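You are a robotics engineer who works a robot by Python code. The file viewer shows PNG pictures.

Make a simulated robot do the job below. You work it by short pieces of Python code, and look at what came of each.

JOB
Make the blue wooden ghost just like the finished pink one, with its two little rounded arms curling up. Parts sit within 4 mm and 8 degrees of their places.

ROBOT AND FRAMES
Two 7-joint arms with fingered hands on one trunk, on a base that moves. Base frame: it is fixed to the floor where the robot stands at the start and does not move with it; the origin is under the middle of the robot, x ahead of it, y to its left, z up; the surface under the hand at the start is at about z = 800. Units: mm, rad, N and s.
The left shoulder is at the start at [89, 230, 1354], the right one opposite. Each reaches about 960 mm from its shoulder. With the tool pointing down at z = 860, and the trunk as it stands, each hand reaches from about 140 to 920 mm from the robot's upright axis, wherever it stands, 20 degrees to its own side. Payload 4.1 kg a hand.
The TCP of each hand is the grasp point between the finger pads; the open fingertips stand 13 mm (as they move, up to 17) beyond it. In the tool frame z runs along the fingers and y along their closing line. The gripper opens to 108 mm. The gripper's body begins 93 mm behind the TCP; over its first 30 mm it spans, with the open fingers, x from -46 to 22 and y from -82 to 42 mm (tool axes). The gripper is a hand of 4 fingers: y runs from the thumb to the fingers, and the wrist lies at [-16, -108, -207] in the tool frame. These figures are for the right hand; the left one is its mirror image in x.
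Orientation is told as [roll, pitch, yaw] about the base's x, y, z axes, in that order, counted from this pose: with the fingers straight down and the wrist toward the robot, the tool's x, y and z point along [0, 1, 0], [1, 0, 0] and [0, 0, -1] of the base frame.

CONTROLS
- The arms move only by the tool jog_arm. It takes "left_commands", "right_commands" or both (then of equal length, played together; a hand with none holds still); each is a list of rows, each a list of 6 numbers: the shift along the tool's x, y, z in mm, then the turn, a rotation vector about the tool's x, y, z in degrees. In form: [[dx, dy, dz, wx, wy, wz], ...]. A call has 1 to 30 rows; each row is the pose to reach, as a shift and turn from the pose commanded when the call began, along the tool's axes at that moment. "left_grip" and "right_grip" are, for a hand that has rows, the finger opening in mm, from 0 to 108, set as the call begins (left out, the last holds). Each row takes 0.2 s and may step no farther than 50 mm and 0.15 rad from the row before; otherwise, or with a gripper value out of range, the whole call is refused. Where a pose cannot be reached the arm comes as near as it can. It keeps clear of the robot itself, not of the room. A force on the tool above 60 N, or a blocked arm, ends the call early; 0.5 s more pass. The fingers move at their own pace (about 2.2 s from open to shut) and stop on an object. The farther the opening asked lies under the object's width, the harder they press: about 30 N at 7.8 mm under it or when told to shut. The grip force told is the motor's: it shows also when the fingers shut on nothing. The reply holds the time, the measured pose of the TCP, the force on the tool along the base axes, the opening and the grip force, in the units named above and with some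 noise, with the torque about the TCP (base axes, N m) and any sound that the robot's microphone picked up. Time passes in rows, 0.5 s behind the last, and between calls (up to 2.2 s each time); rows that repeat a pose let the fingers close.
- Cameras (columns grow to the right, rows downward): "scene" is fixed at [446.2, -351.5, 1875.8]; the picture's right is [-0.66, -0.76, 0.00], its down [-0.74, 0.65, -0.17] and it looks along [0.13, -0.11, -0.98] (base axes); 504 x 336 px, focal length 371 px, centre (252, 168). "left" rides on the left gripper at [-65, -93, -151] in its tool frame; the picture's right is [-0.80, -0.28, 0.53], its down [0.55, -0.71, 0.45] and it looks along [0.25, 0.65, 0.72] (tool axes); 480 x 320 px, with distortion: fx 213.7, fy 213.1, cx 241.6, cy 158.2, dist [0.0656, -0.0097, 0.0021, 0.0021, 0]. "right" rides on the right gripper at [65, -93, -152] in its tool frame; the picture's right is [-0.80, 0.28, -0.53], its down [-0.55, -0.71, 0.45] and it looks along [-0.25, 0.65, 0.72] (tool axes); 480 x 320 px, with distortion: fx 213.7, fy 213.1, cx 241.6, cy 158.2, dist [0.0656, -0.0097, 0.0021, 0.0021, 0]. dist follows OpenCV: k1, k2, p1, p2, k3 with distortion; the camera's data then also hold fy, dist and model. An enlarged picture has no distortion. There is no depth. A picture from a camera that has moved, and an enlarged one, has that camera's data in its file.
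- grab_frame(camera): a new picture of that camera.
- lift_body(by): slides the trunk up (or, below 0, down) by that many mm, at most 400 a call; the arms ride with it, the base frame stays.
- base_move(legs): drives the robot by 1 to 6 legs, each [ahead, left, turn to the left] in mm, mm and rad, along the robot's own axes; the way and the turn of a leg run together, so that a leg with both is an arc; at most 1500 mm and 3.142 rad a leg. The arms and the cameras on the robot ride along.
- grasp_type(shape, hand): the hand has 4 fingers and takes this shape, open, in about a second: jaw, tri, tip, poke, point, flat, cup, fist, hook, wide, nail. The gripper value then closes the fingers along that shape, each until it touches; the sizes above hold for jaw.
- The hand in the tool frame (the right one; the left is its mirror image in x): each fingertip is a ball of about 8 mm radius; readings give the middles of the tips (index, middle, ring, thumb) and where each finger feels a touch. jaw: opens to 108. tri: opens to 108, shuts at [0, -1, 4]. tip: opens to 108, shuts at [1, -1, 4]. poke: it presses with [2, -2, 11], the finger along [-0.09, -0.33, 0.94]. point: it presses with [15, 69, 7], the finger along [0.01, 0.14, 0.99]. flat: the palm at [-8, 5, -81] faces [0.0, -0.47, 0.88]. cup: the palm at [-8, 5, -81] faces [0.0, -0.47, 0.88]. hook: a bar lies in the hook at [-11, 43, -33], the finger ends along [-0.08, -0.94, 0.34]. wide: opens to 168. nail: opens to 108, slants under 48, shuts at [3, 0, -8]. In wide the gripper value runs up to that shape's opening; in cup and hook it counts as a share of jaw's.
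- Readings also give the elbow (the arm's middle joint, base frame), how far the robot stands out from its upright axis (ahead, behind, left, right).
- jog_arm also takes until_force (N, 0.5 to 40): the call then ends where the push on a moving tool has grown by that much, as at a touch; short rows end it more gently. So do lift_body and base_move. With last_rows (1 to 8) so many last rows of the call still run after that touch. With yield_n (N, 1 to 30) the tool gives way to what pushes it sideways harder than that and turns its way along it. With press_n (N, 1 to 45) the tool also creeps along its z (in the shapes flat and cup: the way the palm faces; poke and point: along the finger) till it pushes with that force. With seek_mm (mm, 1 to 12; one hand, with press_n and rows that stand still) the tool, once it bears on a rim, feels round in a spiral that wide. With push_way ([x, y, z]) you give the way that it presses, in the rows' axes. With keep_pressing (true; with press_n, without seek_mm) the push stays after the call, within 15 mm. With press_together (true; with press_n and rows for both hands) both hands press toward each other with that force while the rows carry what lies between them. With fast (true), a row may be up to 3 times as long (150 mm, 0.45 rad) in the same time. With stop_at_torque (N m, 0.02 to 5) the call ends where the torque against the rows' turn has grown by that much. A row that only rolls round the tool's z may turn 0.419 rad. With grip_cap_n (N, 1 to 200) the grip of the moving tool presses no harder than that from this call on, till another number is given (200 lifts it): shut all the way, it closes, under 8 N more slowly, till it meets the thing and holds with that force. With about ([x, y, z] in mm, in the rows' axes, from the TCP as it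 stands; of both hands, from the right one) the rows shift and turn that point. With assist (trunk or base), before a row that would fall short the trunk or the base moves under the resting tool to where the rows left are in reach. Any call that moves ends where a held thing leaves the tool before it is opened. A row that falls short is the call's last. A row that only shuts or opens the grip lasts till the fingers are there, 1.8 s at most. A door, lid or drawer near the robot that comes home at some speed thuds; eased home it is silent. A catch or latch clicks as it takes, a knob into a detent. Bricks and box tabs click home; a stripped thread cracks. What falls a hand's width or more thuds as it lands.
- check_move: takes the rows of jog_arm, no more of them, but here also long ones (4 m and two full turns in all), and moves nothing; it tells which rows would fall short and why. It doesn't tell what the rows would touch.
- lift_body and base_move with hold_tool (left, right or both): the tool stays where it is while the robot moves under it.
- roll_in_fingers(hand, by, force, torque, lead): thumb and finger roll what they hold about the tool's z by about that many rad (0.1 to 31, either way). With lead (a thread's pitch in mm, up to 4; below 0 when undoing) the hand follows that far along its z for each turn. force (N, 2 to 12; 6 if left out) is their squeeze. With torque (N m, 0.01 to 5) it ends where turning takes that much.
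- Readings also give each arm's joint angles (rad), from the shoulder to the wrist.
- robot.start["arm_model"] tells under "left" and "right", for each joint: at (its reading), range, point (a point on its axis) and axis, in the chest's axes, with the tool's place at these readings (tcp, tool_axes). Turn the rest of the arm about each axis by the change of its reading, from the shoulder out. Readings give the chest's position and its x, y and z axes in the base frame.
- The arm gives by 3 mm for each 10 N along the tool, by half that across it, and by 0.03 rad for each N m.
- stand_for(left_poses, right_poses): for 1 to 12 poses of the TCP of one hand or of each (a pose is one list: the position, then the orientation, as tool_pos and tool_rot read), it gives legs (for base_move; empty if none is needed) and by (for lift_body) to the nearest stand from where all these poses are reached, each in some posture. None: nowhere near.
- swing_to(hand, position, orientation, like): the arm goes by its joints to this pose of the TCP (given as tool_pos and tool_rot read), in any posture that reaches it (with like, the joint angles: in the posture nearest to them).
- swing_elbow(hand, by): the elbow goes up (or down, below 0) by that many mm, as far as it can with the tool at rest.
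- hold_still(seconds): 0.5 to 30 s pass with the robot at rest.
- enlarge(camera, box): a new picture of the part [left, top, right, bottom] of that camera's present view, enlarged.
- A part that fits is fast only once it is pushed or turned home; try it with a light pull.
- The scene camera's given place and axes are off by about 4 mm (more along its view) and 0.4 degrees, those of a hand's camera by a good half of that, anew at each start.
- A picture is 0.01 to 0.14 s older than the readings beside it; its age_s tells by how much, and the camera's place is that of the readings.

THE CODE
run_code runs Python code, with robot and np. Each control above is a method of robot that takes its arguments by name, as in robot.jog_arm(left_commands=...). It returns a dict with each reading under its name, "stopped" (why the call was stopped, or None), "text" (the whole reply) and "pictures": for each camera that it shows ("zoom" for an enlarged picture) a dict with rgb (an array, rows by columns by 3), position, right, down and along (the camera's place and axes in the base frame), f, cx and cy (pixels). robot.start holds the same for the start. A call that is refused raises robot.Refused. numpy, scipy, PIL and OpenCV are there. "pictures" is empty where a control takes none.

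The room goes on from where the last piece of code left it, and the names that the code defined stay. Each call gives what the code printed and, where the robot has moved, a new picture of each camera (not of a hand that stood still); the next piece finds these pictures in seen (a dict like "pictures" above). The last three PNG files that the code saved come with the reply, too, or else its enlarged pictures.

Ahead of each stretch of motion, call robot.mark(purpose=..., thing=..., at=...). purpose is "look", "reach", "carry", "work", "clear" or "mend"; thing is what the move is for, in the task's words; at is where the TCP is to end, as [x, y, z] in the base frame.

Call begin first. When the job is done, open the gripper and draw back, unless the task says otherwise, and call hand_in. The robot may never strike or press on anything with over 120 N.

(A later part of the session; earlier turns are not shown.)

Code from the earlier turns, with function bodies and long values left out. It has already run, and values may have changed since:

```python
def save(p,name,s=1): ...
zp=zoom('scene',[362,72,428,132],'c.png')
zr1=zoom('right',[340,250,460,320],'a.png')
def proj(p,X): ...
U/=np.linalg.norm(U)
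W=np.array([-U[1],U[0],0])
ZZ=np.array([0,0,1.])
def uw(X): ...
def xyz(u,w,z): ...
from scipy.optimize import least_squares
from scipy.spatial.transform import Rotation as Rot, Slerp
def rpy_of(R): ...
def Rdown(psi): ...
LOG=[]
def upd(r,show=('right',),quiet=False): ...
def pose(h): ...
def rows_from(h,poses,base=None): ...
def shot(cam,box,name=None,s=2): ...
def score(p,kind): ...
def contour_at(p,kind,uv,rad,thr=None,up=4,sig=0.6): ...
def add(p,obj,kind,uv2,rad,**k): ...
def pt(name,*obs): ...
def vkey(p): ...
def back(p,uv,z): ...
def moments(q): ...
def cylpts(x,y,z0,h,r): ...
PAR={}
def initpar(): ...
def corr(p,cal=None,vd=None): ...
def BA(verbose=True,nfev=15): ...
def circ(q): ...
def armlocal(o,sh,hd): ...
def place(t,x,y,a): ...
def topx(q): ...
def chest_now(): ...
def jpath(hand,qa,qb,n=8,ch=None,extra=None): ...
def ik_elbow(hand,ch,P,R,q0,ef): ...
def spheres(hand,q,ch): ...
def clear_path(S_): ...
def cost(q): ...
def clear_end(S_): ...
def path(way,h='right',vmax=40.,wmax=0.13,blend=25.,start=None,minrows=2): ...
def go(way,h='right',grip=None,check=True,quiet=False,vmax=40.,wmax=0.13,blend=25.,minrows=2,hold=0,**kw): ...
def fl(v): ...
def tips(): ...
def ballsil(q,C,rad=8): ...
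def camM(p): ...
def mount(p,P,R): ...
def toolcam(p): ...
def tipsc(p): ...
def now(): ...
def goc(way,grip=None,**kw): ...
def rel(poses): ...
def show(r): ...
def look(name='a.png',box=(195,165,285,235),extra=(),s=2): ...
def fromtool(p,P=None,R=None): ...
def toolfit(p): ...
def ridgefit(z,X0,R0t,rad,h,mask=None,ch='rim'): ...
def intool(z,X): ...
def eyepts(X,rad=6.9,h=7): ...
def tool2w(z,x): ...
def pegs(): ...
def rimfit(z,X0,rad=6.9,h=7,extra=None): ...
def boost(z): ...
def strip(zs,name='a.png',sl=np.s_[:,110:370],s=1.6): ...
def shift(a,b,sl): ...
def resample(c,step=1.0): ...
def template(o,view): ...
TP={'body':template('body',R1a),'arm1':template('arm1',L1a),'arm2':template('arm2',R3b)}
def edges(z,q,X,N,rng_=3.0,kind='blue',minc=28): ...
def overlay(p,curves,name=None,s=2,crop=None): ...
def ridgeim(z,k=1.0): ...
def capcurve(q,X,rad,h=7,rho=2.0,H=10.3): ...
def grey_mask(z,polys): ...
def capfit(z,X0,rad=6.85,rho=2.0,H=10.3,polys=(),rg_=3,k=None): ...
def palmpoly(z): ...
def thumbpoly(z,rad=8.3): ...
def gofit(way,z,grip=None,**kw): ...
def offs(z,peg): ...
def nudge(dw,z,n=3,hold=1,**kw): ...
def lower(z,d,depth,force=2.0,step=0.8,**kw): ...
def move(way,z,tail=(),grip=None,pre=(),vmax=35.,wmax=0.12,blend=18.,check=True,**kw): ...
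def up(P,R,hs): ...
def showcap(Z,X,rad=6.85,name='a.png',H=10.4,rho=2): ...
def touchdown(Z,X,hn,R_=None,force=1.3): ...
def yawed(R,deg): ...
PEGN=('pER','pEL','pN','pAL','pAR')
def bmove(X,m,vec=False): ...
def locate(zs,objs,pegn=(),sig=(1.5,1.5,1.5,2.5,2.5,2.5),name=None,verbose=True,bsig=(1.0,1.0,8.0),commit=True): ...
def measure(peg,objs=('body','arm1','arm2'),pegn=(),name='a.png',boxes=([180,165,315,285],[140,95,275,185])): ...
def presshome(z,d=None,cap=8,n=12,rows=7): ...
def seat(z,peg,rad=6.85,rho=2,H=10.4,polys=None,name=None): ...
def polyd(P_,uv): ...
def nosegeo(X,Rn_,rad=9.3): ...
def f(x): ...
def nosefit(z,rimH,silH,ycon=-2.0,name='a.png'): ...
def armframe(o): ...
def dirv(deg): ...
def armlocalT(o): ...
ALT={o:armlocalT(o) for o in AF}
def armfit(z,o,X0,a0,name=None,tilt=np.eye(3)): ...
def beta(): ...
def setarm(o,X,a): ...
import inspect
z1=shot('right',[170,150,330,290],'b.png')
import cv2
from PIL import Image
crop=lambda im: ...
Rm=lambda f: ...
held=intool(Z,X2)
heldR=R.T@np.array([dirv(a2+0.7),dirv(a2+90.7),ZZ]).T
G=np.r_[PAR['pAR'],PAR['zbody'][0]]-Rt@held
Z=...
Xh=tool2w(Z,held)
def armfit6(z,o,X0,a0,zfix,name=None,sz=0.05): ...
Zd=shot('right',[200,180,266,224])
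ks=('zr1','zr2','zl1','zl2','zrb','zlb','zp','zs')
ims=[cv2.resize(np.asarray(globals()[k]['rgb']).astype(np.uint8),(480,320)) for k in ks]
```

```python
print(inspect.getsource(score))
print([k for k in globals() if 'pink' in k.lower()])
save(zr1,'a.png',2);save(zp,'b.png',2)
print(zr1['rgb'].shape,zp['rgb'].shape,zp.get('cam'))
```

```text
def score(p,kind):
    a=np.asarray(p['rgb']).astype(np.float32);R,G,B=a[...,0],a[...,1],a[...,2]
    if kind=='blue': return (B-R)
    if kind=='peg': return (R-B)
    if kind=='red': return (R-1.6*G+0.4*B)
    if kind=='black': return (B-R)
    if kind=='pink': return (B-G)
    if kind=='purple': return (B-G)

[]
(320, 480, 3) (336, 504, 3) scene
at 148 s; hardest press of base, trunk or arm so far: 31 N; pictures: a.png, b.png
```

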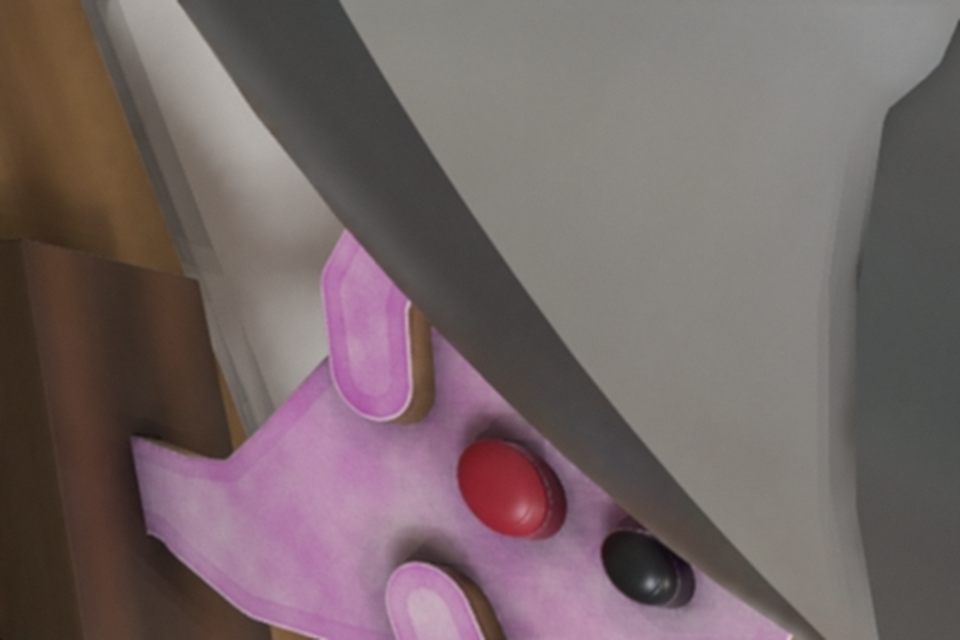

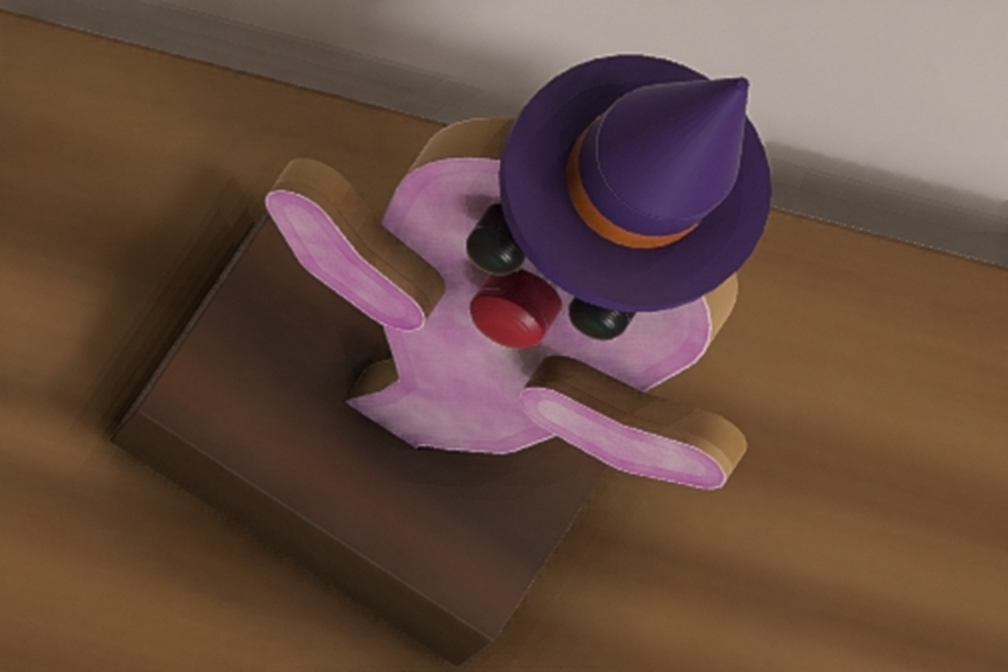

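```python
from scipy.spatial import cKDTree
b_=beta();Ob=np.r_[(PAR['pAL']+PAR['pAR'])/2,PAR['zbody'][0]];Bax=np.array([dirv(b_),dirv(b_+90),ZZ]).T
Bout=(TP['body'][0]-Ob)@Bax;Bn=TP['body'][1]@Bax
PB={n:(np.r_[PAR[n],Ob[2]]-Ob)@Bax for n in PEGN};print({k:v.round(1) for k,v in PB.items()})
def pinkR(yaw): 
    ez=dirv(yaw);ey=-ZZ;return np.array([np.cross(ey,ez),ey,ez]).T
def dense(X,k=6):
    Y=np.vstack([X,X[:1]]);t=np.arange(0,len(X),1/k);return np.array([np.interp(t,np.arange(len(Y)),Y[:,i]) for i in range(3)]).T
def armpts(o,p):
    a=np.radians(p[2]);M=np.array([[np.cos(a),-np.sin(a),0],[np.sin(a),np.cos(a),0],[0,0,1]]);return ALT[o][0]@M.T+[p[0],p[1],0]
clk={'zp':dict(body=[(383,222),(397,185),(415,167),(450,157),(490,158),(386,335),(397,378),(375,390),(420,446),(500,454),(540,442),(650,388),(690,362),(708,335),(706,305)],
 arm2=[(266,203),(272,192),(290,191),(315,203),(333,225),(350,247),(375,266),(400,286),(418,304),(425,320),(415,331),(395,329),(375,318),(340,294),(305,268),(285,238)],
 arm1=[(521,400),(530,389),(550,389),(580,402),(610,419),(640,434),(670,440),(700,449),(720,463),(726,478),(715,489),(690,488),(650,480),(620,472),(585,453),(555,435),(530,418)],pts=dict(pN=(507,317),pER=(492,250),pEL=(598,320))),
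 'zr1':dict(body=[(325,362),(290,396),(255,432),(225,460),(180,450),(175,553),(215,590),(250,617),(300,633),(790,636)],
 arm2=[(343,232),(322,275),(323,310),(329,360),(336,388),(355,411),(385,421),(405,412),(413,385),(410,345),(408,308)],
 arm1=[(396,638),(387,605),(392,574),(415,561),(445,573),(468,600),(481,630)],pts=dict(pN=(500,485),pEL=(635,567)))}
VW={'zp':zp,'zr1':zr1}
def model(x,i):
    R_=pinkR(x[3])@Rot.from_rotvec(x[10+3*i:13+3*i]*1e-3).as_matrix();c=x[:3]+(x[16:19] if i else 0)
    return lambda X:X@R_.T+c
def curves(x,i):
    m=model(x,i);return dict(body=m(Bout),arm2=m(armpts('arm2',x[4:7])),arm1=m(armpts('arm1',x[7:10])))
def pdist(u,p):
    a=u;b=np.roll(u,-1,0);d=b-a;t=np.clip(((p[:,None]-a)*d).sum(2)/(d*d).sum(1),0,1);e=p[:,None]-a-t[...,None]*d;D=np.linalg.norm(e,axis=2);j=D.argmin(1);k=np.arange(len(p))
    return D[k,j]*np.sign(np.cross(d[j],e[k,j]))
def res(x):
    o=[]
    for i,(k,z) in enumerate(VW.items()):
        q=corr(z);c=curves(x,i)
        for n in c: o.append(pdist(proj(q,c[n]),np.array(clk[k][n])/2.)/0.7)
        for n,p in clk[k]['pts'].items(): o.append((proj(q,model(x,i)(PB[n][None]+[0,0,10.3]))[0]-np.array(p)/2.)/2.5)
    return np.concatenate(o+[x[10:16]/8,x[16:19]/8])
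X_=xyz(119,975,920)
best=None
for yw in (-100,-110,-120):
    x0=np.r_[X_,yw,24,0,-25,-24,0,205,np.zeros(9)]
    s=least_squares(res,x0,loss='soft_l1')
    if best is None or s.cost<best.cost: best=s
x=best.x;print(best.cost,uw(x[:3]),x[3],'arm2',x[4:7],'arm1',x[7:10],x[10:])
for i,(k,z) in enumerate(VW.items()): overlay(z,[proj(corr(z),c) for c in curves(x,i).values()],'ab'[i]+'.png',2)
```

```text
{'pER': array([ 14.9, -46.9,   0. ]), 'pEL': array([-13., -47.,   0.]), 'pN': array([  1., -23.,   0.]), 'pAL': array([-24.,   0.,   0.]), 'pAR': array([24., -0.,  0.])}
21.629083166202854 [117.3  976.76 905.6 ] -111.27302764612168 arm2 [ 23.53   0.02 -22.02] arm1 [-24.15  -0.54 204.89] [ 4.28 -4.56 -2.68  2.59  4.56 -1.42  1.44 -1.17  0.33]
at 148 s; hardest press of base, trunk or arm so far: 31 N; pictures: a.png, b.png
```

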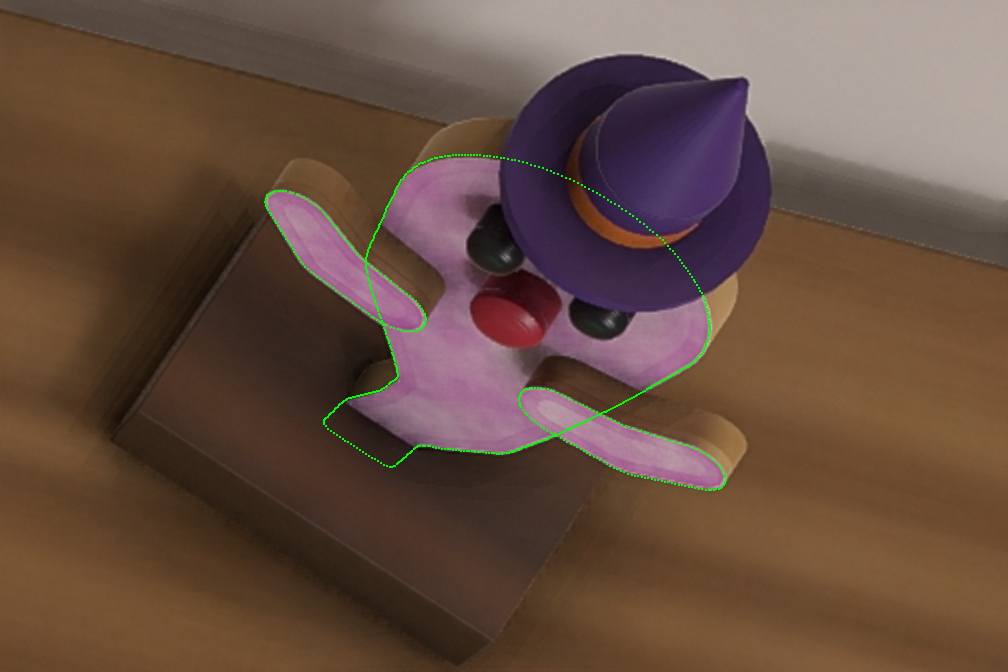

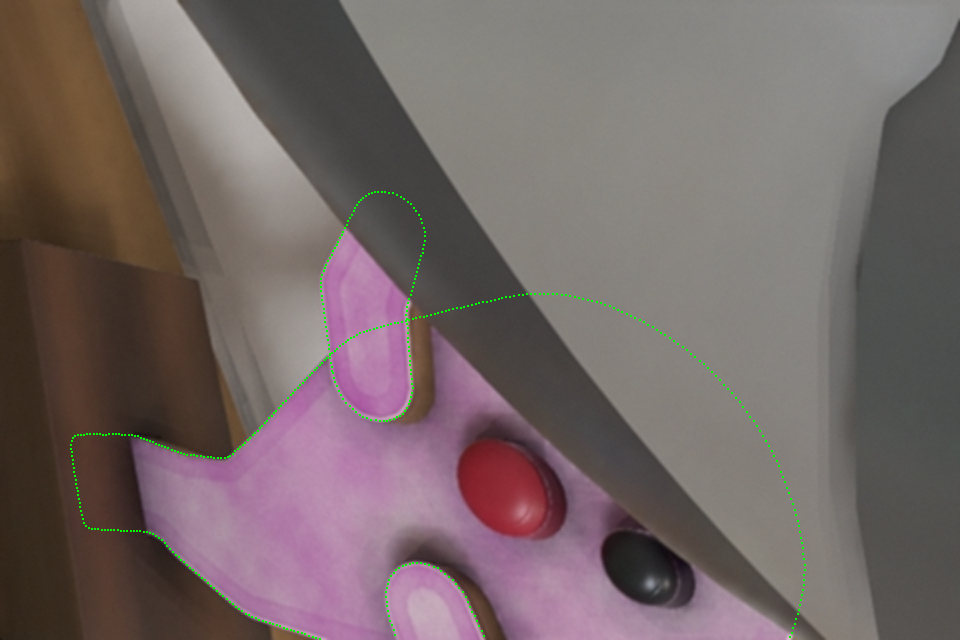

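```python
print('held before',held)
for zf_ in (829.3,828.3,827.3,826.3):
    Xq,aq,tq=armfit6(Zd,'arm2',Xh,-27,zf_);print(zf_,'centre - peg',uw(Xq-np.r_[PAR['pAR'],828.3]),'in tool',intool(Zd,Xq))
# alternative: narrow end at the shoulder
A0={k:v for k,v in ALT.items()}
for o,o2 in (('arm2','arm1'),('arm1','arm2')):
    T=A0[o2][0].copy();T[:,:2]=[33.9,0]-T[:,:2];ALT[o]=(T,-A0[o2][1])
s2=least_squares(res,x,loss='soft_l1');print('swapped cost',s2.cost,s2.x[4:10]);ALT.update(A0)
print(robot.hold_still.__doc__ if hasattr(robot.hold_still,'__doc__') else '')
print(LOG[-1].get('right_mean force'),LOG[-1].get('right_wrist_force'))
```

```text
held before [ 8.65 -3.82 12.23]
n 34 29 med 0.05 chord -25.3 roll -2.6 pitch(far end down) 6.9
829.3 centre - peg [-0.79 -0.26  1.  ] in tool [ 9.99 -4.42  9.78]
n 35 29 med 0.05 chord -24.4 roll -2.7 pitch(far end down) 7.1
828.3 centre - peg [-0.41  0.14  0.01] in tool [ 9.7  -3.95 10.78]
n 34 30 med 0.05 chord -23.3 roll -2.7 pitch(far end down) 7.3
827.3 centre - peg [-0.06  0.57 -0.99] in tool [ 9.45 -3.45 11.77]
n 35 30 med 0.05 chord -22.4 roll -2.7 pitch(far end down) 7.6
826.3 centre - peg [ 0.31  0.99 -1.99] in tool [ 9.17 -2.95 12.77]
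swapped cost 39.273226343168915 [ 22.7    0.2  -21.69 -23.19  -0.36 204.  ]
None
None [-0.5, -0.4, 0.1]
at 148 s; hardest press of base, trunk or arm so far: 31 N; pictures: none, as the robot has not moved
```

```python
Xq,aq,tq=armfit6(Zd,'arm2',Xh,-27,828.0);held=intool(Zd,Xq)
robot.mark(purpose='work',thing='ghost arm',at=fl(G))
P,R=toolfit(Z)
sp=[0.6*dirv(-70),0.9*dirv(-70)]+[ (1.0+0.03*i)*dirv(-70+51*i) for i in range(1,9)]+[0.4*dirv(-70)]*2
r=upd(robot.jog_arm(right_commands=[fl(np.r_[R.T@v,0,0,0]) for v in sp],press_n=1.0));show(r)
print(r['right_fingertips'],r.get('right_touch'))
def armcheck(peg,o,objs,pegn,zs=(828.3,826.3,824.3),boxes=([125,170,275,290],[110,110,260,220],[100,225,245,320],[0,115,130,205])):
    global Z,Zd,Xh
    Z,d=measure(peg,objs=objs,pegn=pegn,boxes=boxes,name=None);Xh=tool2w(Z,held);Zd=shot('right',[200,180,266,224]);Ra=toolfit(Z)[1]@heldR;a_=np.degrees(np.arctan2(Ra[:,0]@W,Ra[:,0]@U))
    v=Xh-corr(Zd)['position']
    for zf_ in zs:
        Xq,aq,tq=armfit6(Zd,o,Xh+v*(zf_-Xh[2])/v[2],a_,zf_,'a.png');print('   ',zf_,'centre - peg',uw(Xq-np.r_[PAR[peg],828.3]),'in tool',intool(Zd,Xq))
armcheck('pAR','arm2',('body','arm1'),('pAL',))
```

```text
n 33 30 med 0.05 chord -23.9 roll -2.6 pitch(far end down) 7.2
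t 150.5 stopped: None
  right uwz [-92.   901.65 832.5 ] rp [0.11 0.52] psi -11.4 F [-0.56 -0.46  0.3 ] M [ 0.01  0.01 -0.02] w 16.0 gf 2.6
   q [ 0.87  1.11 -1.4   2.17  0.59 -1.71  2.35] elb [ 224.  879. 1127.]
  extra {'right_touch': [[8.7, 6.9, 3.9], [-7.8, 8.1, 4.7], None, [-0.9, -12.7, 3.3]], "right joints allow a turn about the tool's z of": [0.698, -2.094], 'hardest press of base, trunk or arm so far': '31 N', 'stops so far': 2}
   cam-tool uwz [-92.47 902.43 834.29] rp [0.02 0.42] psi -11.25 tips [9.2, 13.7, 4.3] [-0.8, -19.9, 3.4]
[[9.2, 13.7, 4.3], [-8.2, 14.5, 5.3], [-26.2, -7.3, -64.5], [-0.8, -19.9, 3.4]] [[8.7, 6.9, 3.9], [-7.8, 8.1, 4.7], None, [-0.9, -12.7, 3.3]]
locate: n {'body': 533, 'arm1': 164} rms mm 0.14 d [ 0.39 -1.05 -0.55 -3.19  4.87  2.22] bias -0.22 body moved [-0.23 -0.4 ] mrad -7.0
held - peg top (u,w,z) [ 0.19  0.12 -3.76]
n 31 28 med 0.05 chord -28.3 roll -2.0 pitch(far end down) 6.0
    828.3 centre - peg [-1.26 -1.37 -0.01] in tool [10.75 -5.56  7.34]
n 31 28 med 0.04 chord -26.3 roll -2.2 pitch(far end down) 6.2
    826.3 centre - peg [-0.51 -0.57 -2.  ] in tool [10.18 -4.62  9.32]
n 32 28 med 0.04 chord -24.1 roll -2.4 pitch(far end down) 6.6
    824.3 centre - peg [ 0.23  0.23 -3.99] in tool [ 9.62 -3.67 11.31]
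at 151 s; hardest press of base, trunk or arm so far: 31 N; pictures: scene, right, a.png
```

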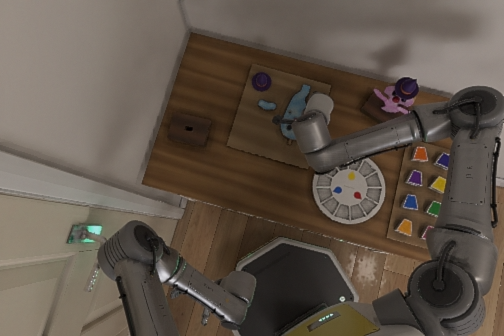

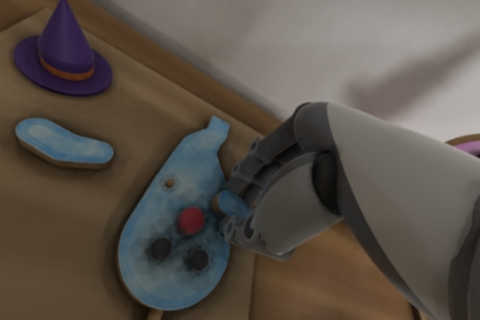

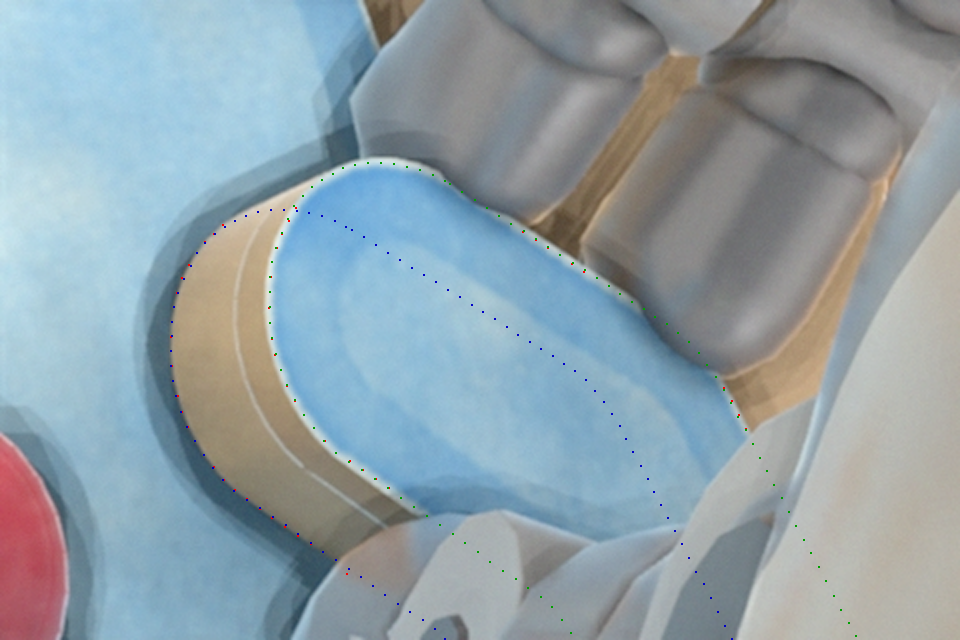

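```python
held=np.array([9.6,-3.7,11.3])
rows=[[0,0,0,0,-4*f,2.3*f] for f in (0.4,0.8,1,1)]
r=upd(robot.jog_arm(right_commands=rows,about=fl(held),press_n=1.3));show(r);print(r['right_fingertips'],r.get('right_touch'))
armcheck('pAR','arm2',('body','arm1'),('pAL',),zs=(824.6,823.6));print(beta()-23.7)
```

```text
t 151.5 stopped: None
  right uwz [-92.54 902.63 833.  ] rp [-3.67  0.  ] psi -13.5 F [-0.23 -0.69  2.4 ] M [0.05 0.02 0.01] w 16.1 gf 2.4
   q [ 0.9   1.07 -1.39  2.13  0.67 -1.77  2.34] elb [ 206.  878. 1129.]
  extra {'right_touch': [[11.8, 10.9, 9.4], [-9.9, 7.8, 4.9], None, [-0.7, -13.7, 2.4]], "right joints allow a turn about the tool's z of": [0.698, -1.92], 'hardest press of base, trunk or arm so far': '31 N', 'stops so far': 2}
   cam-tool uwz [-94.18 900.92 833.51] rp [-3.7   0.19] psi -13.36 tips [9.2, 13.7, 4.3] [-0.8, -19.9, 3.4]
[[9.2, 13.7, 4.3], [-8.2, 14.5, 5.3], [-26.2, -7.3, -64.5], [-0.8, -19.9, 3.4]] [[11.8, 10.9, 9.4], [-9.9, 7.8, 4.9], None, [-0.7, -13.7, 2.4]]
locate: n {'body': 529, 'arm1': 149} rms mm 0.13 d [ 1.3  -2.2   0.33 -2.81  6.43  5.36] bias -0.21 body moved [-0.27 -0.04] mrad -0.9
held - peg top (u,w,z) [ 0.16  0.65 -4.84]
n 30 29 med 0.04 chord -27.5 roll -1.1 pitch(far end down) 1.7
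    824.6 centre - peg [-0.16 -0.09 -3.7 ] in tool [ 9.66 -4.49 10.15]
n 30 29 med 0.03 chord -26.4 roll -1.3 pitch(far end down) 1.9
    823.6 centre - peg [ 0.3   0.3  -4.69] in tool [ 9.38 -4.01 11.17]
-26.748386401558157
at 152 s; hardest press of base, trunk or arm so far: 31 N; pictures: scene, right, a.png
```

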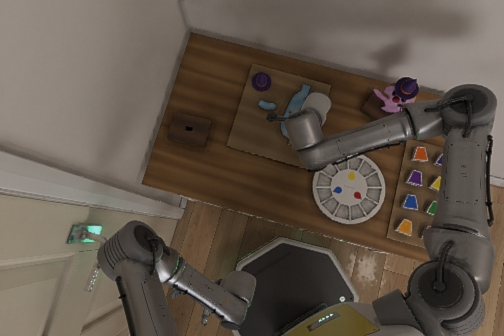

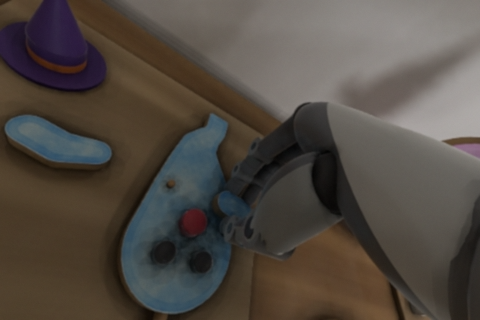

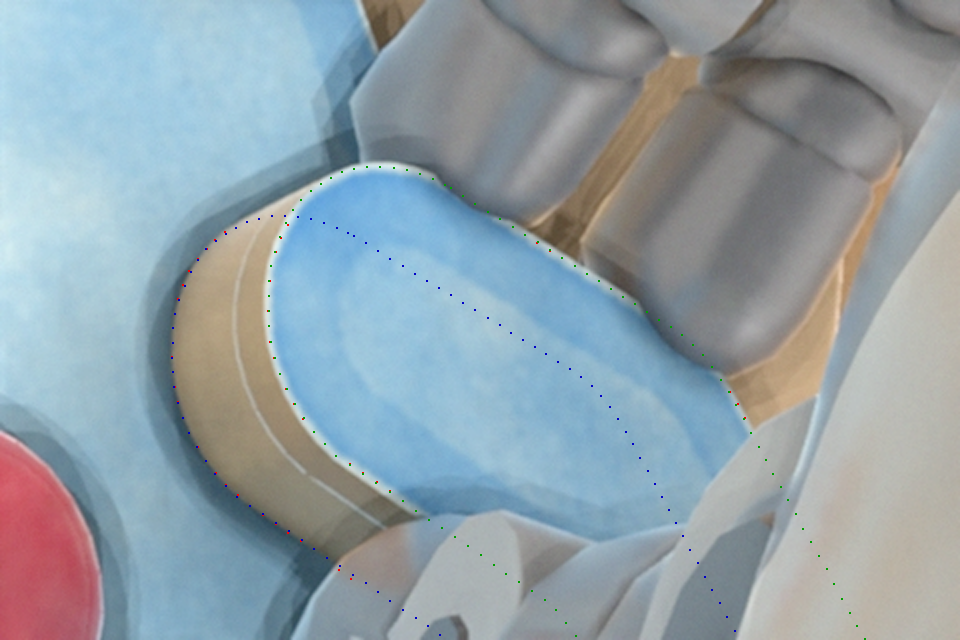

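```python
P,R=toolfit(Z);Rv=Rdown(-12)
nailT=np.array([4.5,-11.0,12.5]);Xtop=np.r_[PAR['pAR'],PAR['zbody'][0]+10.3]+1.5*dirv(-15)
Gp=Xtop-Rv@nailT
robot.mark(purpose='work',thing='ghost arm',at=fl(Gp))
Rh=Slerp([0,1],Rot.from_matrix(np.array([R,Rv])))(0.5).as_matrix()
r=move([],Z,pre=up(P,R,[0.5,0.8,0.8,2,7,12.5])+[((P+[0,0,16]+Gp+[0,0,4])/2,Rh),(Gp+[0,0,3.5],Rv)],grip=31,check=False)
Z,d=measure('pAR',objs=('body','arm1'),pegn=('pAL',),boxes=([125,170,275,290],[110,110,260,220],[100,225,245,320],[0,115,130,205]),name=None)
Zd=shot('right',[175,175,265,235])
Xq,aq=armfit(Zd,'arm2',np.r_[PAR['pAR'],823.8],-27,'a.png');print(aq,uw(Xq-np.r_[PAR['pAR'],823.6]),'nail-target',uw(tool2w(Z,nailT)-Xtop))
```

```text
t 154.5 stopped: None
  right uwz [-95.14 908.91 849.2 ] rp [-0.34  0.  ] psi -11.7 F [-0.83  0.21  0.4 ] M [-0.01 -0.    0.01] w 32.4 gf 0.0
   q [ 0.89  1.12 -1.37  2.17  0.62 -1.73  2.32] elb [ 225.  880. 1138.]
  extra {"right joints allow a turn about the tool's z of": [0.698, -2.094], 'hardest press of base, trunk or arm so far': '31 N', 'stops so far': 2}
   cam-tool uwz [-93.93 907.24 849.18] rp [-0.47  0.03] psi -11.55 tips [9.3, 22.6, 3.5] [-2.4, -24.7, 3.3]
locate: n {'body': 533, 'arm1': 155} rms mm 0.13 d [ 0.13 -3.31  0.46 -1.75  5.62  3.68] bias -0.23 body moved [0.01 0.12] mrad 0.9
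held - peg top (u,w,z) [-1.63  7.69 11.07]
armfit n 26 median mm 0.03 shift [-0.91  4.43] turn -15.6
-42.58167405817879 [-0.91  4.43  0.2 ] nail-target [0.42 0.02 4.35]
at 155 s; hardest press of base, trunk or arm so far: 31 N; pictures: scene, right, a.png
```

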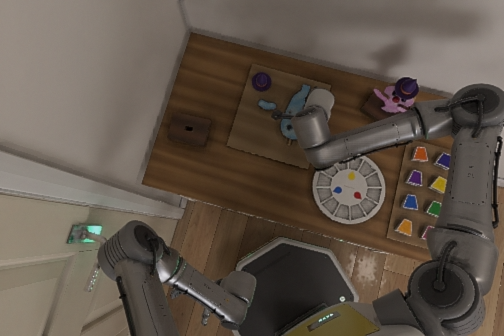

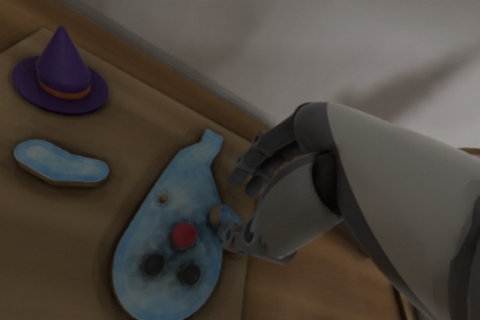

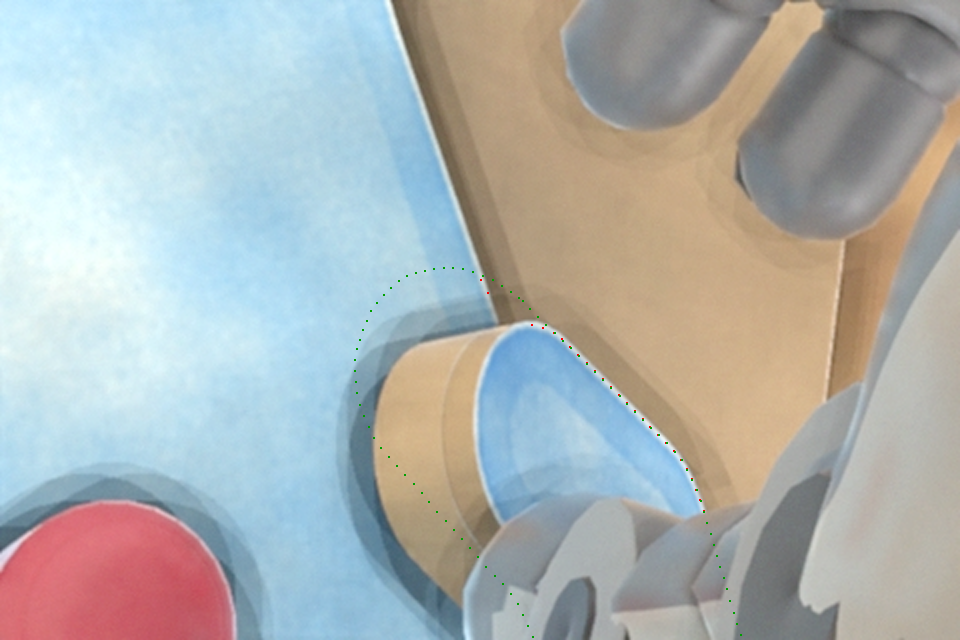

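```python
Zd=shot('right',[195,190,255,230])
def armfit6b(z,o,X0,a0,zfix,name=None,p0=(0,0),sz=0.05,rgs=(2.5,1.2,0.7)):
    q=corr(z);x=np.r_[0,0,0,0,p0].astype(float);T,N0=ALT[o];B=T*[1,1,0]
    def RA(x): return np.array([dirv(a0+x[3]),dirv(a0+x[3]+90),ZZ]).T@Rot.from_rotvec(np.radians([x[4],x[5],0])).as_matrix()
    def geo(x):
        Ra=RA(x);c=np.r_[X0[:2],zfix]+x[:3];return T@Ra.T+c,B@Ra.T+c,N0@Ra.T
    def nres(X,N,uv,n):
        u=proj(q,X);t=proj(q,X+np.cross(n,N)*0.1)-u;t/=np.linalg.norm(t,axis=1)[:,None]
        return ((uv-u)*np.c_[t[:,1],-t[:,0]]).sum(1)*190/q['f']/0.12
    for rg_ in rgs:
        Xt,Xb,N=geo(x);uv,ix=edges(z,q,Xt,N,rg_)
        vis=np.where(((q['position']-Xb)*N).sum(1)>5)[0];uvb,ib=edges(z,q,Xb[vis],-N[vis],rg_,minc=20);ib=vis[ib]
        def f(x):
            Xt,Xb,N=geo(x);n=RA(x)[:,2];return np.r_[nres(Xt[ix],N[ix],uv,n),nres(Xb[ib],N[ib],uvb,n),x[2]/sz,x[3]/10,(x[4]-p0[0])/10,(x[5]-p0[1])/15]
        s=least_squares(f,x,loss='cauchy',f_scale=1.5 if rg_<2 else 5);x=s.x
    print('n',len(ix),len(ib),'med %.2f'%(np.median(np.abs(s.fun))*.12),'chord %.1f roll %.1f pitch %.1f'%(a0+x[3],x[4],x[5]))
    Xt,Xb,N=geo(x)
    if name: overlay(boost(z),[(uv,(255,0,0)),(uvb,(255,0,0)),(proj(q,Xt),(0,160,0)),(proj(q,Xb),(0,0,200)),(proj(q,cylpts(*PAR['pAR'],PAR['zbody'][0],*PAR['peg'])[::2]),(255,0,255))],name,2)
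    return np.r_[X0[:2],zfix]+x[:3],RA(x),Xb
bo=TP['body'][0]
for zf_ in (830,827,828.5):
    Xq,Ra,Xb=armfit6b(Zd,'arm2',np.r_[PAR['pAR'],0]+dirv(45)*(829-zf_)*0.5+dirv(-20)*2,-27,zf_,'a.png',p0=(0,22),rgs=(3,2.5,1.2,0.7))
    L=(bo-Xq)@Ra;m=(L[:,0]>0)&(L[:,0]<30)&(L[:,1]>-7)&(L[:,1]<12)
    print('   ',zf_,'centre - peg',uw(Xq-np.r_[PAR['pAR'],828.3]),'edge in arm frame',L[m][[0,-1]].round(1).tolist(),'lowest',Xb[:,2].min())
zs_=shot('scene',[270,85,340,150],'b.png')
```

```text
n 55 23 med 0.06 chord -25.0 roll -14.3 pitch 21.7
    830 centre - peg [ 0.76 -1.22  1.68] edge in arm frame [[18.7, -6.3, -1.2], [6.9, 11.9, -1.1]] lowest 813.7329326738242
n 56 25 med 0.02 chord -24.3 roll -13.4 pitch 22.4
    827 centre - peg [ 2.02  0.25 -1.3 ] edge in arm frame [[15.6, -6.6, 1.0], [3.7, 11.4, 0.6]] lowest 810.3502205026969
n 55 24 med 0.05 chord -24.8 roll -14.0 pitch 21.9
    828.5 centre - peg [ 1.41 -0.48  0.18] edge in arm frame [[17.4, -6.9, -0.1], [5.6, 11.3, -0.2]] lowest 812.0986929950745
at 155 s; hardest press of base, trunk or arm so far: 31 N; pictures: a.png, b.png
```

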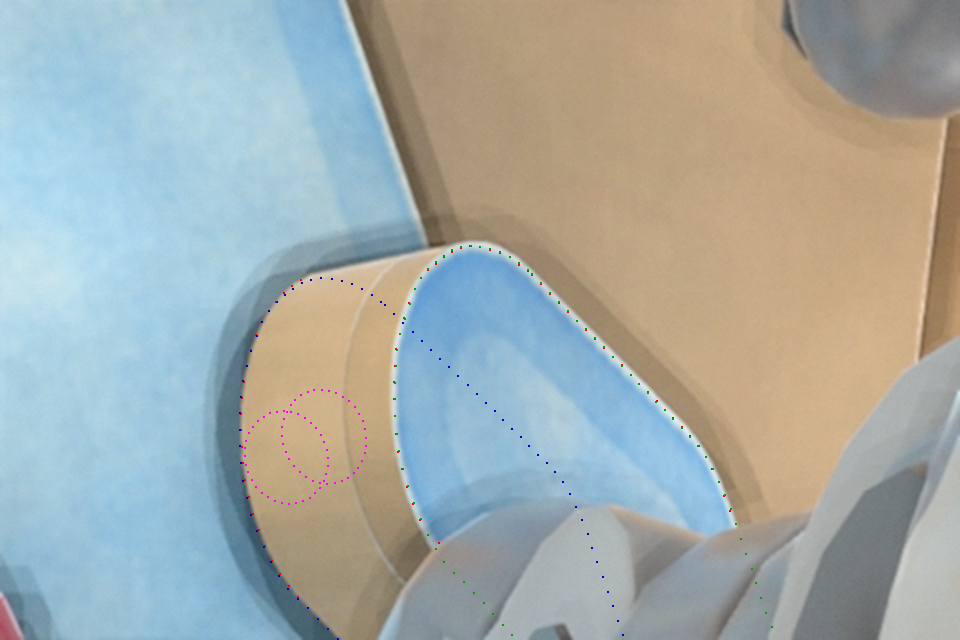

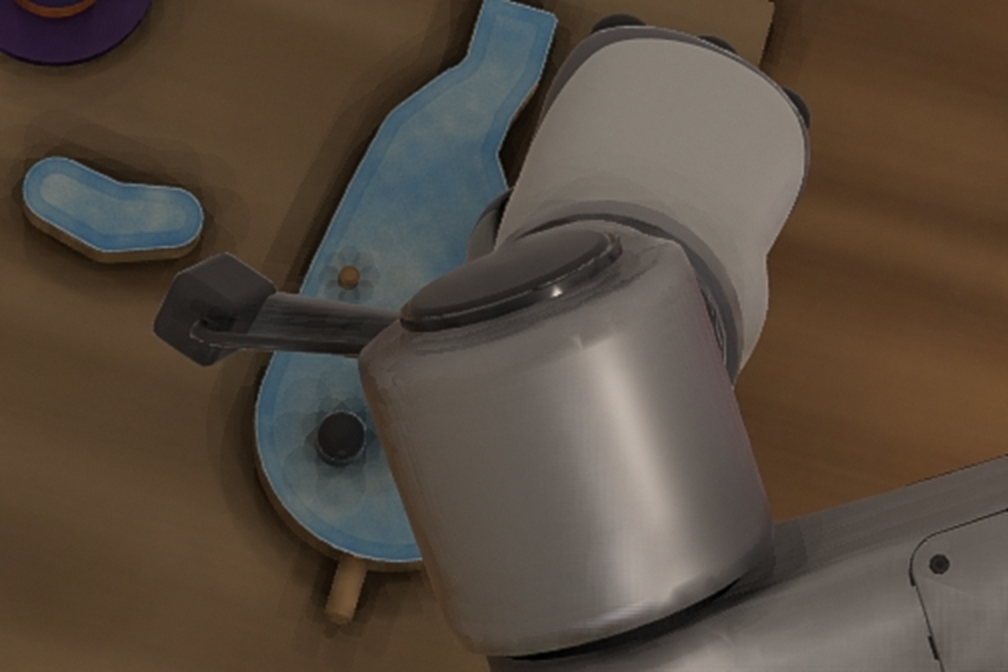

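```python
Xq,Ra,Xb=armfit6b(Zd,'arm2',np.r_[PAR['pAR'],0]+dirv(-20)*2,-27,828.3,p0=(-14,22))
nrm=Ra[:,2];no=np.r_[nrm[:2],0];no/=np.linalg.norm(no);print('tilt',np.degrees(np.arccos(nrm[2])),'toward',np.degrees(np.arctan2(no@W,no@U)))
C0=Xq+Ra[:,2]*10.3;print('top centre',uw(C0-np.r_[PAR['pAR'],0]))
tin=-(no-nrm*(no@nrm));tin/=np.linalg.norm(tin)
K0=C0+2*tin;K1=np.r_[PAR['pAR'],833.9]-3.3*no
Ks=K0+(K0-K1)*0.65
P,R=toolfit(Z);Gs=Ks-Rv@nailT;print(uw(P),uw(Gs),uw(K0-K1))
robot.mark(purpose='mend',thing='ghost arm',at=fl(K1-Rv@nailT))
r=move([],Z,pre=[((P+Gs)/2+[0,0,6],Rv),(Gs+[0,0,3],Rv),(Gs+[0,0,1],Rv),(Gs,Rv)],grip=0,grip_cap_n=12,check=False);print(r['right_fingertips'],r.get('right_touch'))
Z,d=measure('pAR',objs=('body','arm1'),pegn=('pAL',),boxes=([125,170,275,290],[110,110,260,220],[100,225,245,320],[0,115,130,205]),name=None)
Zd=shot('right',[185,180,260,230]);q=corr(Zd)
overlay(boost(Zd),[(proj(q,tool2w(Zd,nailT)[None]+np.array([[0,0,0],[0,0,.1],[0,0,.2]])),(255,0,0)),(proj(q,np.linspace(K0,K1,8)),(0,150,0)),(proj(q,ALT['arm2'][0]@Ra.T+Xq),(0,0,255))],'a.png',2)
print('nail - start',uw(tool2w(Z,nailT)-Ks))
```

```text
n 56 24 med 0.05 chord -24.8 roll -13.9 pitch 21.9
tilt 25.961512977455552 toward 7.589958155243174
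top centre [  5.97   0.21 837.55]
[-94.11 910.   850.77] [-86.8  910.73 853.86] [7.46 0.41 4.52]
t 155.8 stopped: None
  right uwz [-85.39 909.48 850.4 ] rp [0.4  0.46] psi -11.7 F [-0.78 -0.07  0.2 ] M [ 0.01  0.02 -0.02] w 6.7 gf 0.1
   q [ 0.87  1.14 -1.36  2.19  0.62 -1.71  2.33] elb [ 234.  879. 1141.]
  extra {"right joints allow a turn about the tool's z of": [0.698, -6.283], 'hardest press of base, trunk or arm so far': '31 N', 'stops so far': 2}
   cam-tool uwz [-86.86 907.2  851.07] rp [0.3  0.55] psi -11.70 tips [9.3, 9.2, 4.1] [0.8, -11.2, 2.5]
[[9.3, 9.2, 4.1], [-10.4, 11.3, 4.2], [-27.2, -8.0, -60.5], [0.8, -11.2, 2.5]] None
locate: n {'body': 498, 'arm1': 140} rms mm 0.11 d [ 0.25 -1.94  1.21 -0.06  6.41  2.  ] bias -0.22 body moved [ 0.05 -0.02] mrad -0.8
held - peg top (u,w,z) [ 6.25  7.3  12.2 ]
nail - start [ 0.75 -1.18 -2.03]
at 156 s; hardest press of base, trunk or arm so far: 31 N; pictures: scene, right, a.png
```

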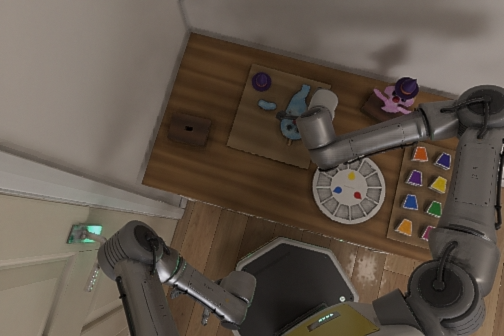

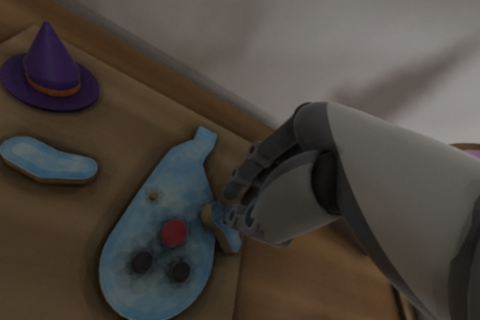

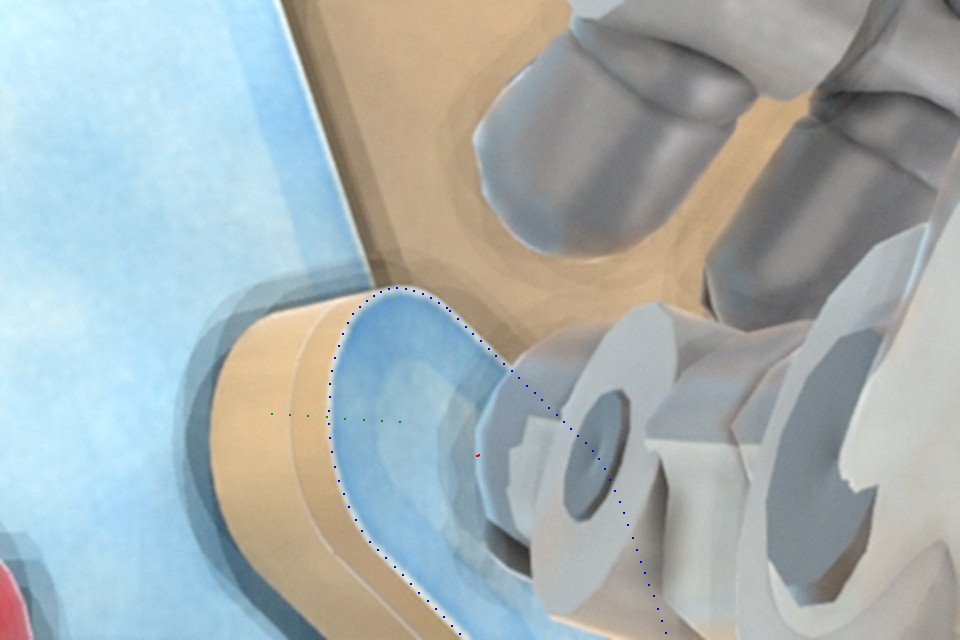

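```python
P,R=toolfit(Zd)
for px in [(487,530),(497,556),(525,576)]:
    X=back(q,np.array([px])/2.,(P+R@np.array([3,-14,12.3]))[2]);print(px,intool(Zd,X))
# earlier, open: nail touch at (2.5,-27.7,12.8)
qq=corr(z1);print('open nail px',proj(qq,tool2w(z1,np.array([[2.5,-27.7,12.8]])))*2)
th=np.array([0.8,-11.2,2.5]);sph=np.array([th+8*np.array([np.cos(a)*np.cos(b),np.sin(a)*np.cos(b),np.sin(b)]) for a in np.linspace(0,6.28,24) for b in np.linspace(0,1.5,6)])
overlay(boost(Zd),[(proj(q,tool2w(Zd,sph)),(255,0,0))],'a.png',2)
overlay(boost(z1),[(proj(qq,tool2w(z1,np.array([[2.5,-27.7,12.8],[2.5,-27.7,12.6]]))),(255,0,0)),(proj(qq,tool2w(z1,sph-th+[-1.8,-24.3,3.7])),(0,200,0))],'b.png',2)
```

```text
(487, 530) [[  2.03 -15.34  12.31]]
(497, 556) [[  0.71 -16.57  12.31]]
(525, 576) [[ -1.67 -16.81  12.31]]
open nail px [[329.19 394.77]]
at 156 s; hardest press of base, trunk or arm so far: 31 N; pictures: a.png, b.png
```

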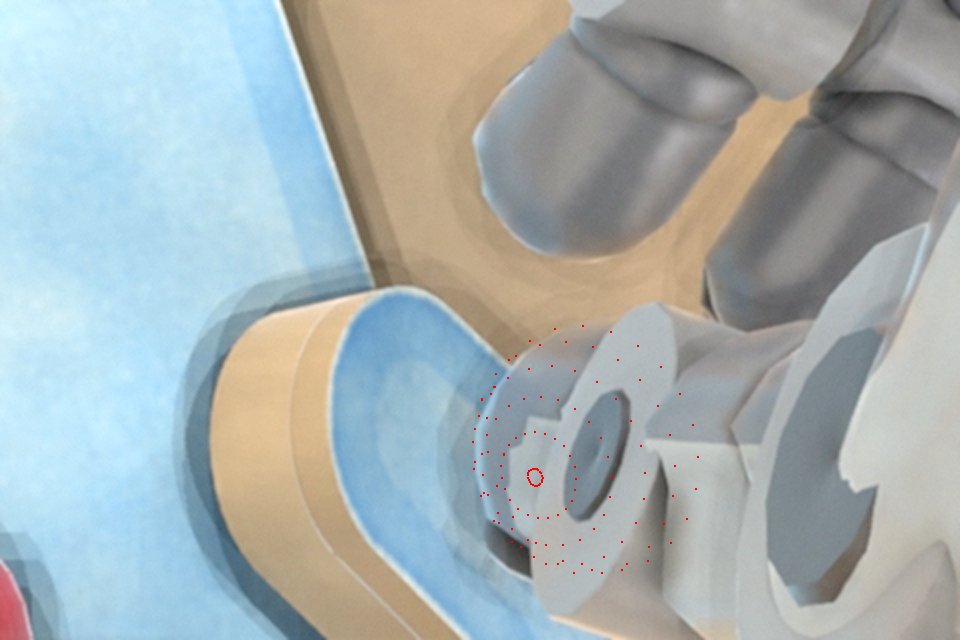

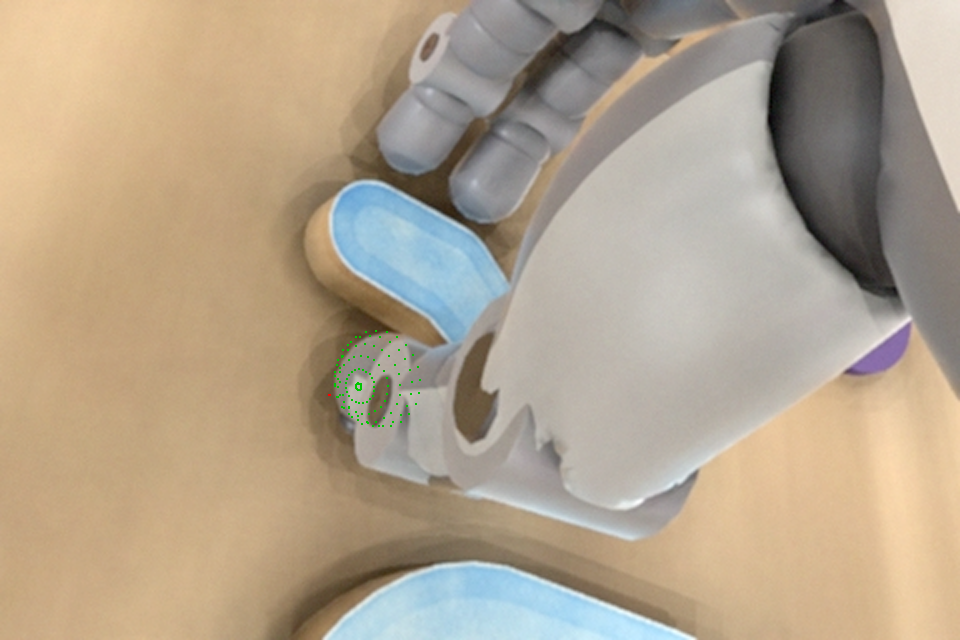

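```python
nailT=np.array([1.5,-14.0,12.2]);P,R=toolfit(Z)
K1=np.r_[PAR['pAR'],833.9]-3.0*no
N0_=tool2w(Z,nailT);print(uw(N0_-K0))
Ka=K0+0.3*(K0-K1)
Ks_=[N0_+(Ka-N0_)*f for f in (0.4,0.8,1.0)]+[K0+(K1-K0)*f+[0,0,0.4*np.sin(np.pi*np.clip(f,0,1))] for f in np.arange(-0.1,1.01,0.137)]+[K1-[0,0,h] for h in (0.7,1.4,2.1)]
r=move([],Z,pre=[(k-R@nailT,R) for k in Ks_],check=False,until_force=2.5);print(r['right_fingertips'],r.get('right_touch'))
Z,d=measure('pAR',objs=('body','arm1'),pegn=('pAL',),boxes=([125,170,275,290],[110,110,260,220],[100,225,245,320],[0,115,130,205]),name=None)
print('nail - peg',uw(tool2w(Z,nailT)-np.r_[PAR['pAR'],0]))
Zd=shot('right',[185,180,275,260]);q=corr(Zd);Ra=np.array([dirv(-27),dirv(63),ZZ]).T
overlay(boost(Zd),[(proj(q,ALT['arm2'][0]@Ra.T+np.r_[PAR['pAR'],823.6]),(0,0,255))],'a.png',2)
```

```text
[ 7.92 -4.47  1.22]
t 159.4 stopped: None
  right uwz [-102.53  913.15  843.3 ] rp [0.4  0.46] psi -11.7 F [-0.55  0.26 -0.4 ] M [-0.01  0.02  0.02] w 0.2 gf 11.8
   q [ 0.88  1.1  -1.36  2.14  0.62 -1.71  2.31] elb [ 217.  879. 1131.]
  extra {"right joints allow a turn about the tool's z of": [0.873, -2.094], 'hardest press of base, trunk or arm so far': '31 N', 'stops so far': 2}
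   cam-tool uwz [-103.37  913.64  844.27] rp [0.35 0.46] psi -11.57 tips [10.0, 4.2, 4.8] [2.1, -2.5, 1.6]
[[10.0, 4.2, 4.8], [-10.2, 1.1, 2.7], [-26.7, -4.6, -71.0], [2.1, -2.5, 1.6]] None
locate: n {'body': 485, 'arm1': 186} rms mm 0.13 d [ 0.13 -0.93  0.31 -3.02  7.38  2.42] bias -0.23 body moved [-0.16 -0.09] mrad -0.4
held - peg top (u,w,z) [-9.83 12.01  5.46]
nail - peg [ -4.05   0.25 832.91]
at 159 s; hardest press of base, trunk or arm so far: 31 N; pictures: scene, right, a.png
```

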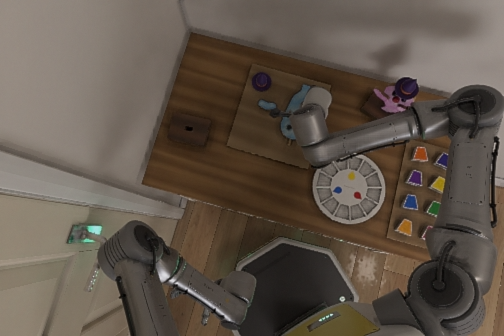

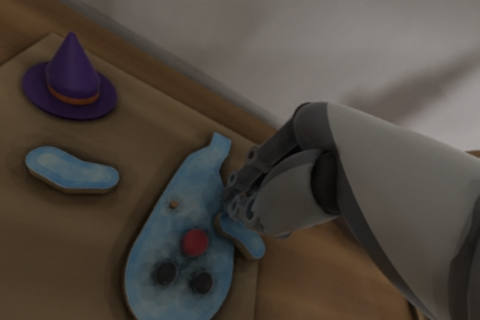

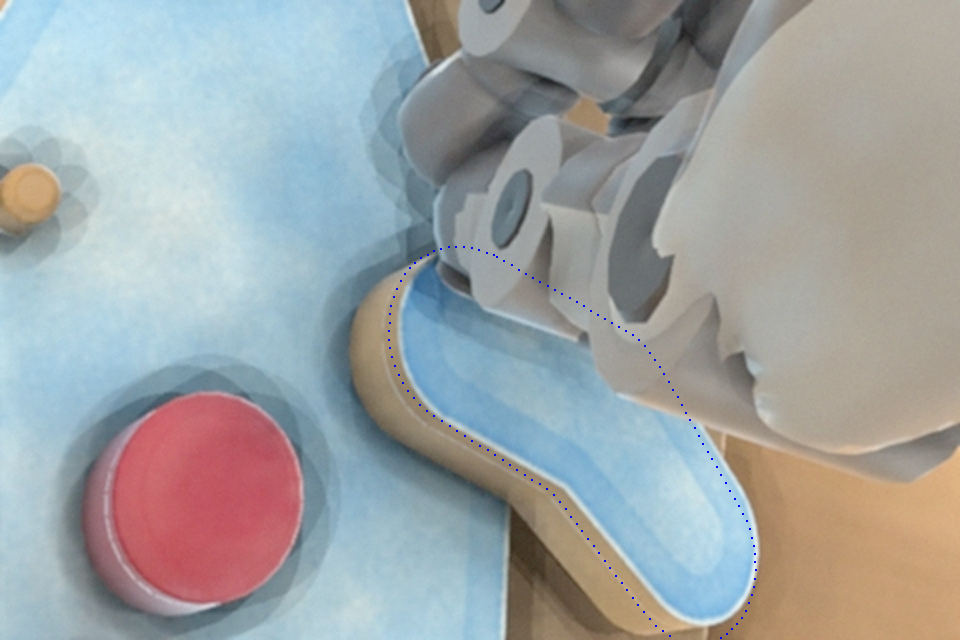

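```python
Zd=shot('right',[200,190,290,265])
for zf_ in (826.5,823.6,825):
    Xq,Ra,Xb=armfit6b(Zd,'arm2',np.r_[PAR['pAR'],0]+dirv(45)*(825-zf_)*0.5,-26,zf_,'a.png',p0=(0,2),rgs=(2.5,1.2,0.7))
    L=(TP['body'][0]-Xq)@Ra;m=(L[:,0]>0)&(L[:,0]<30)&(L[:,1]>-7)&(L[:,1]<12)
    print('   ',zf_,'centre - peg',uw(Xq-np.r_[PAR['pAR'],828.3]),'edge in arm frame',L[m][[0,-1]].round(1).tolist())
q=corr(Zd);print(beta()-23.7)
Zc=shot('right',[205,185,265,230],'b.png')
```

```text
n 89 39 med 0.04 chord -22.1 roll -2.2 pitch 3.5
    826.5 centre - peg [-0.07 -0.17 -4.33] edge in arm frame [[16.6, -6.3, 0.4], [5.9, 11.4, 0.4]]
n 90 39 med 0.04 chord -22.2 roll -2.3 pitch 3.3
    823.6 centre - peg [ 0.13 -0.06 -4.69] edge in arm frame [[16.5, -6.5, 0.6], [5.1, 11.9, 0.7]]
n 89 40 med 0.04 chord -21.8 roll -2.2 pitch 4.2
    825 centre - peg [-0.61 -0.46 -3.33] edge in arm frame [[17.5, -6.7, -0.4], [6.5, 11.9, -0.5]]
-26.768401187197025
at 159 s; hardest press of base, trunk or arm so far: 31 N; pictures: a.png, b.png
```

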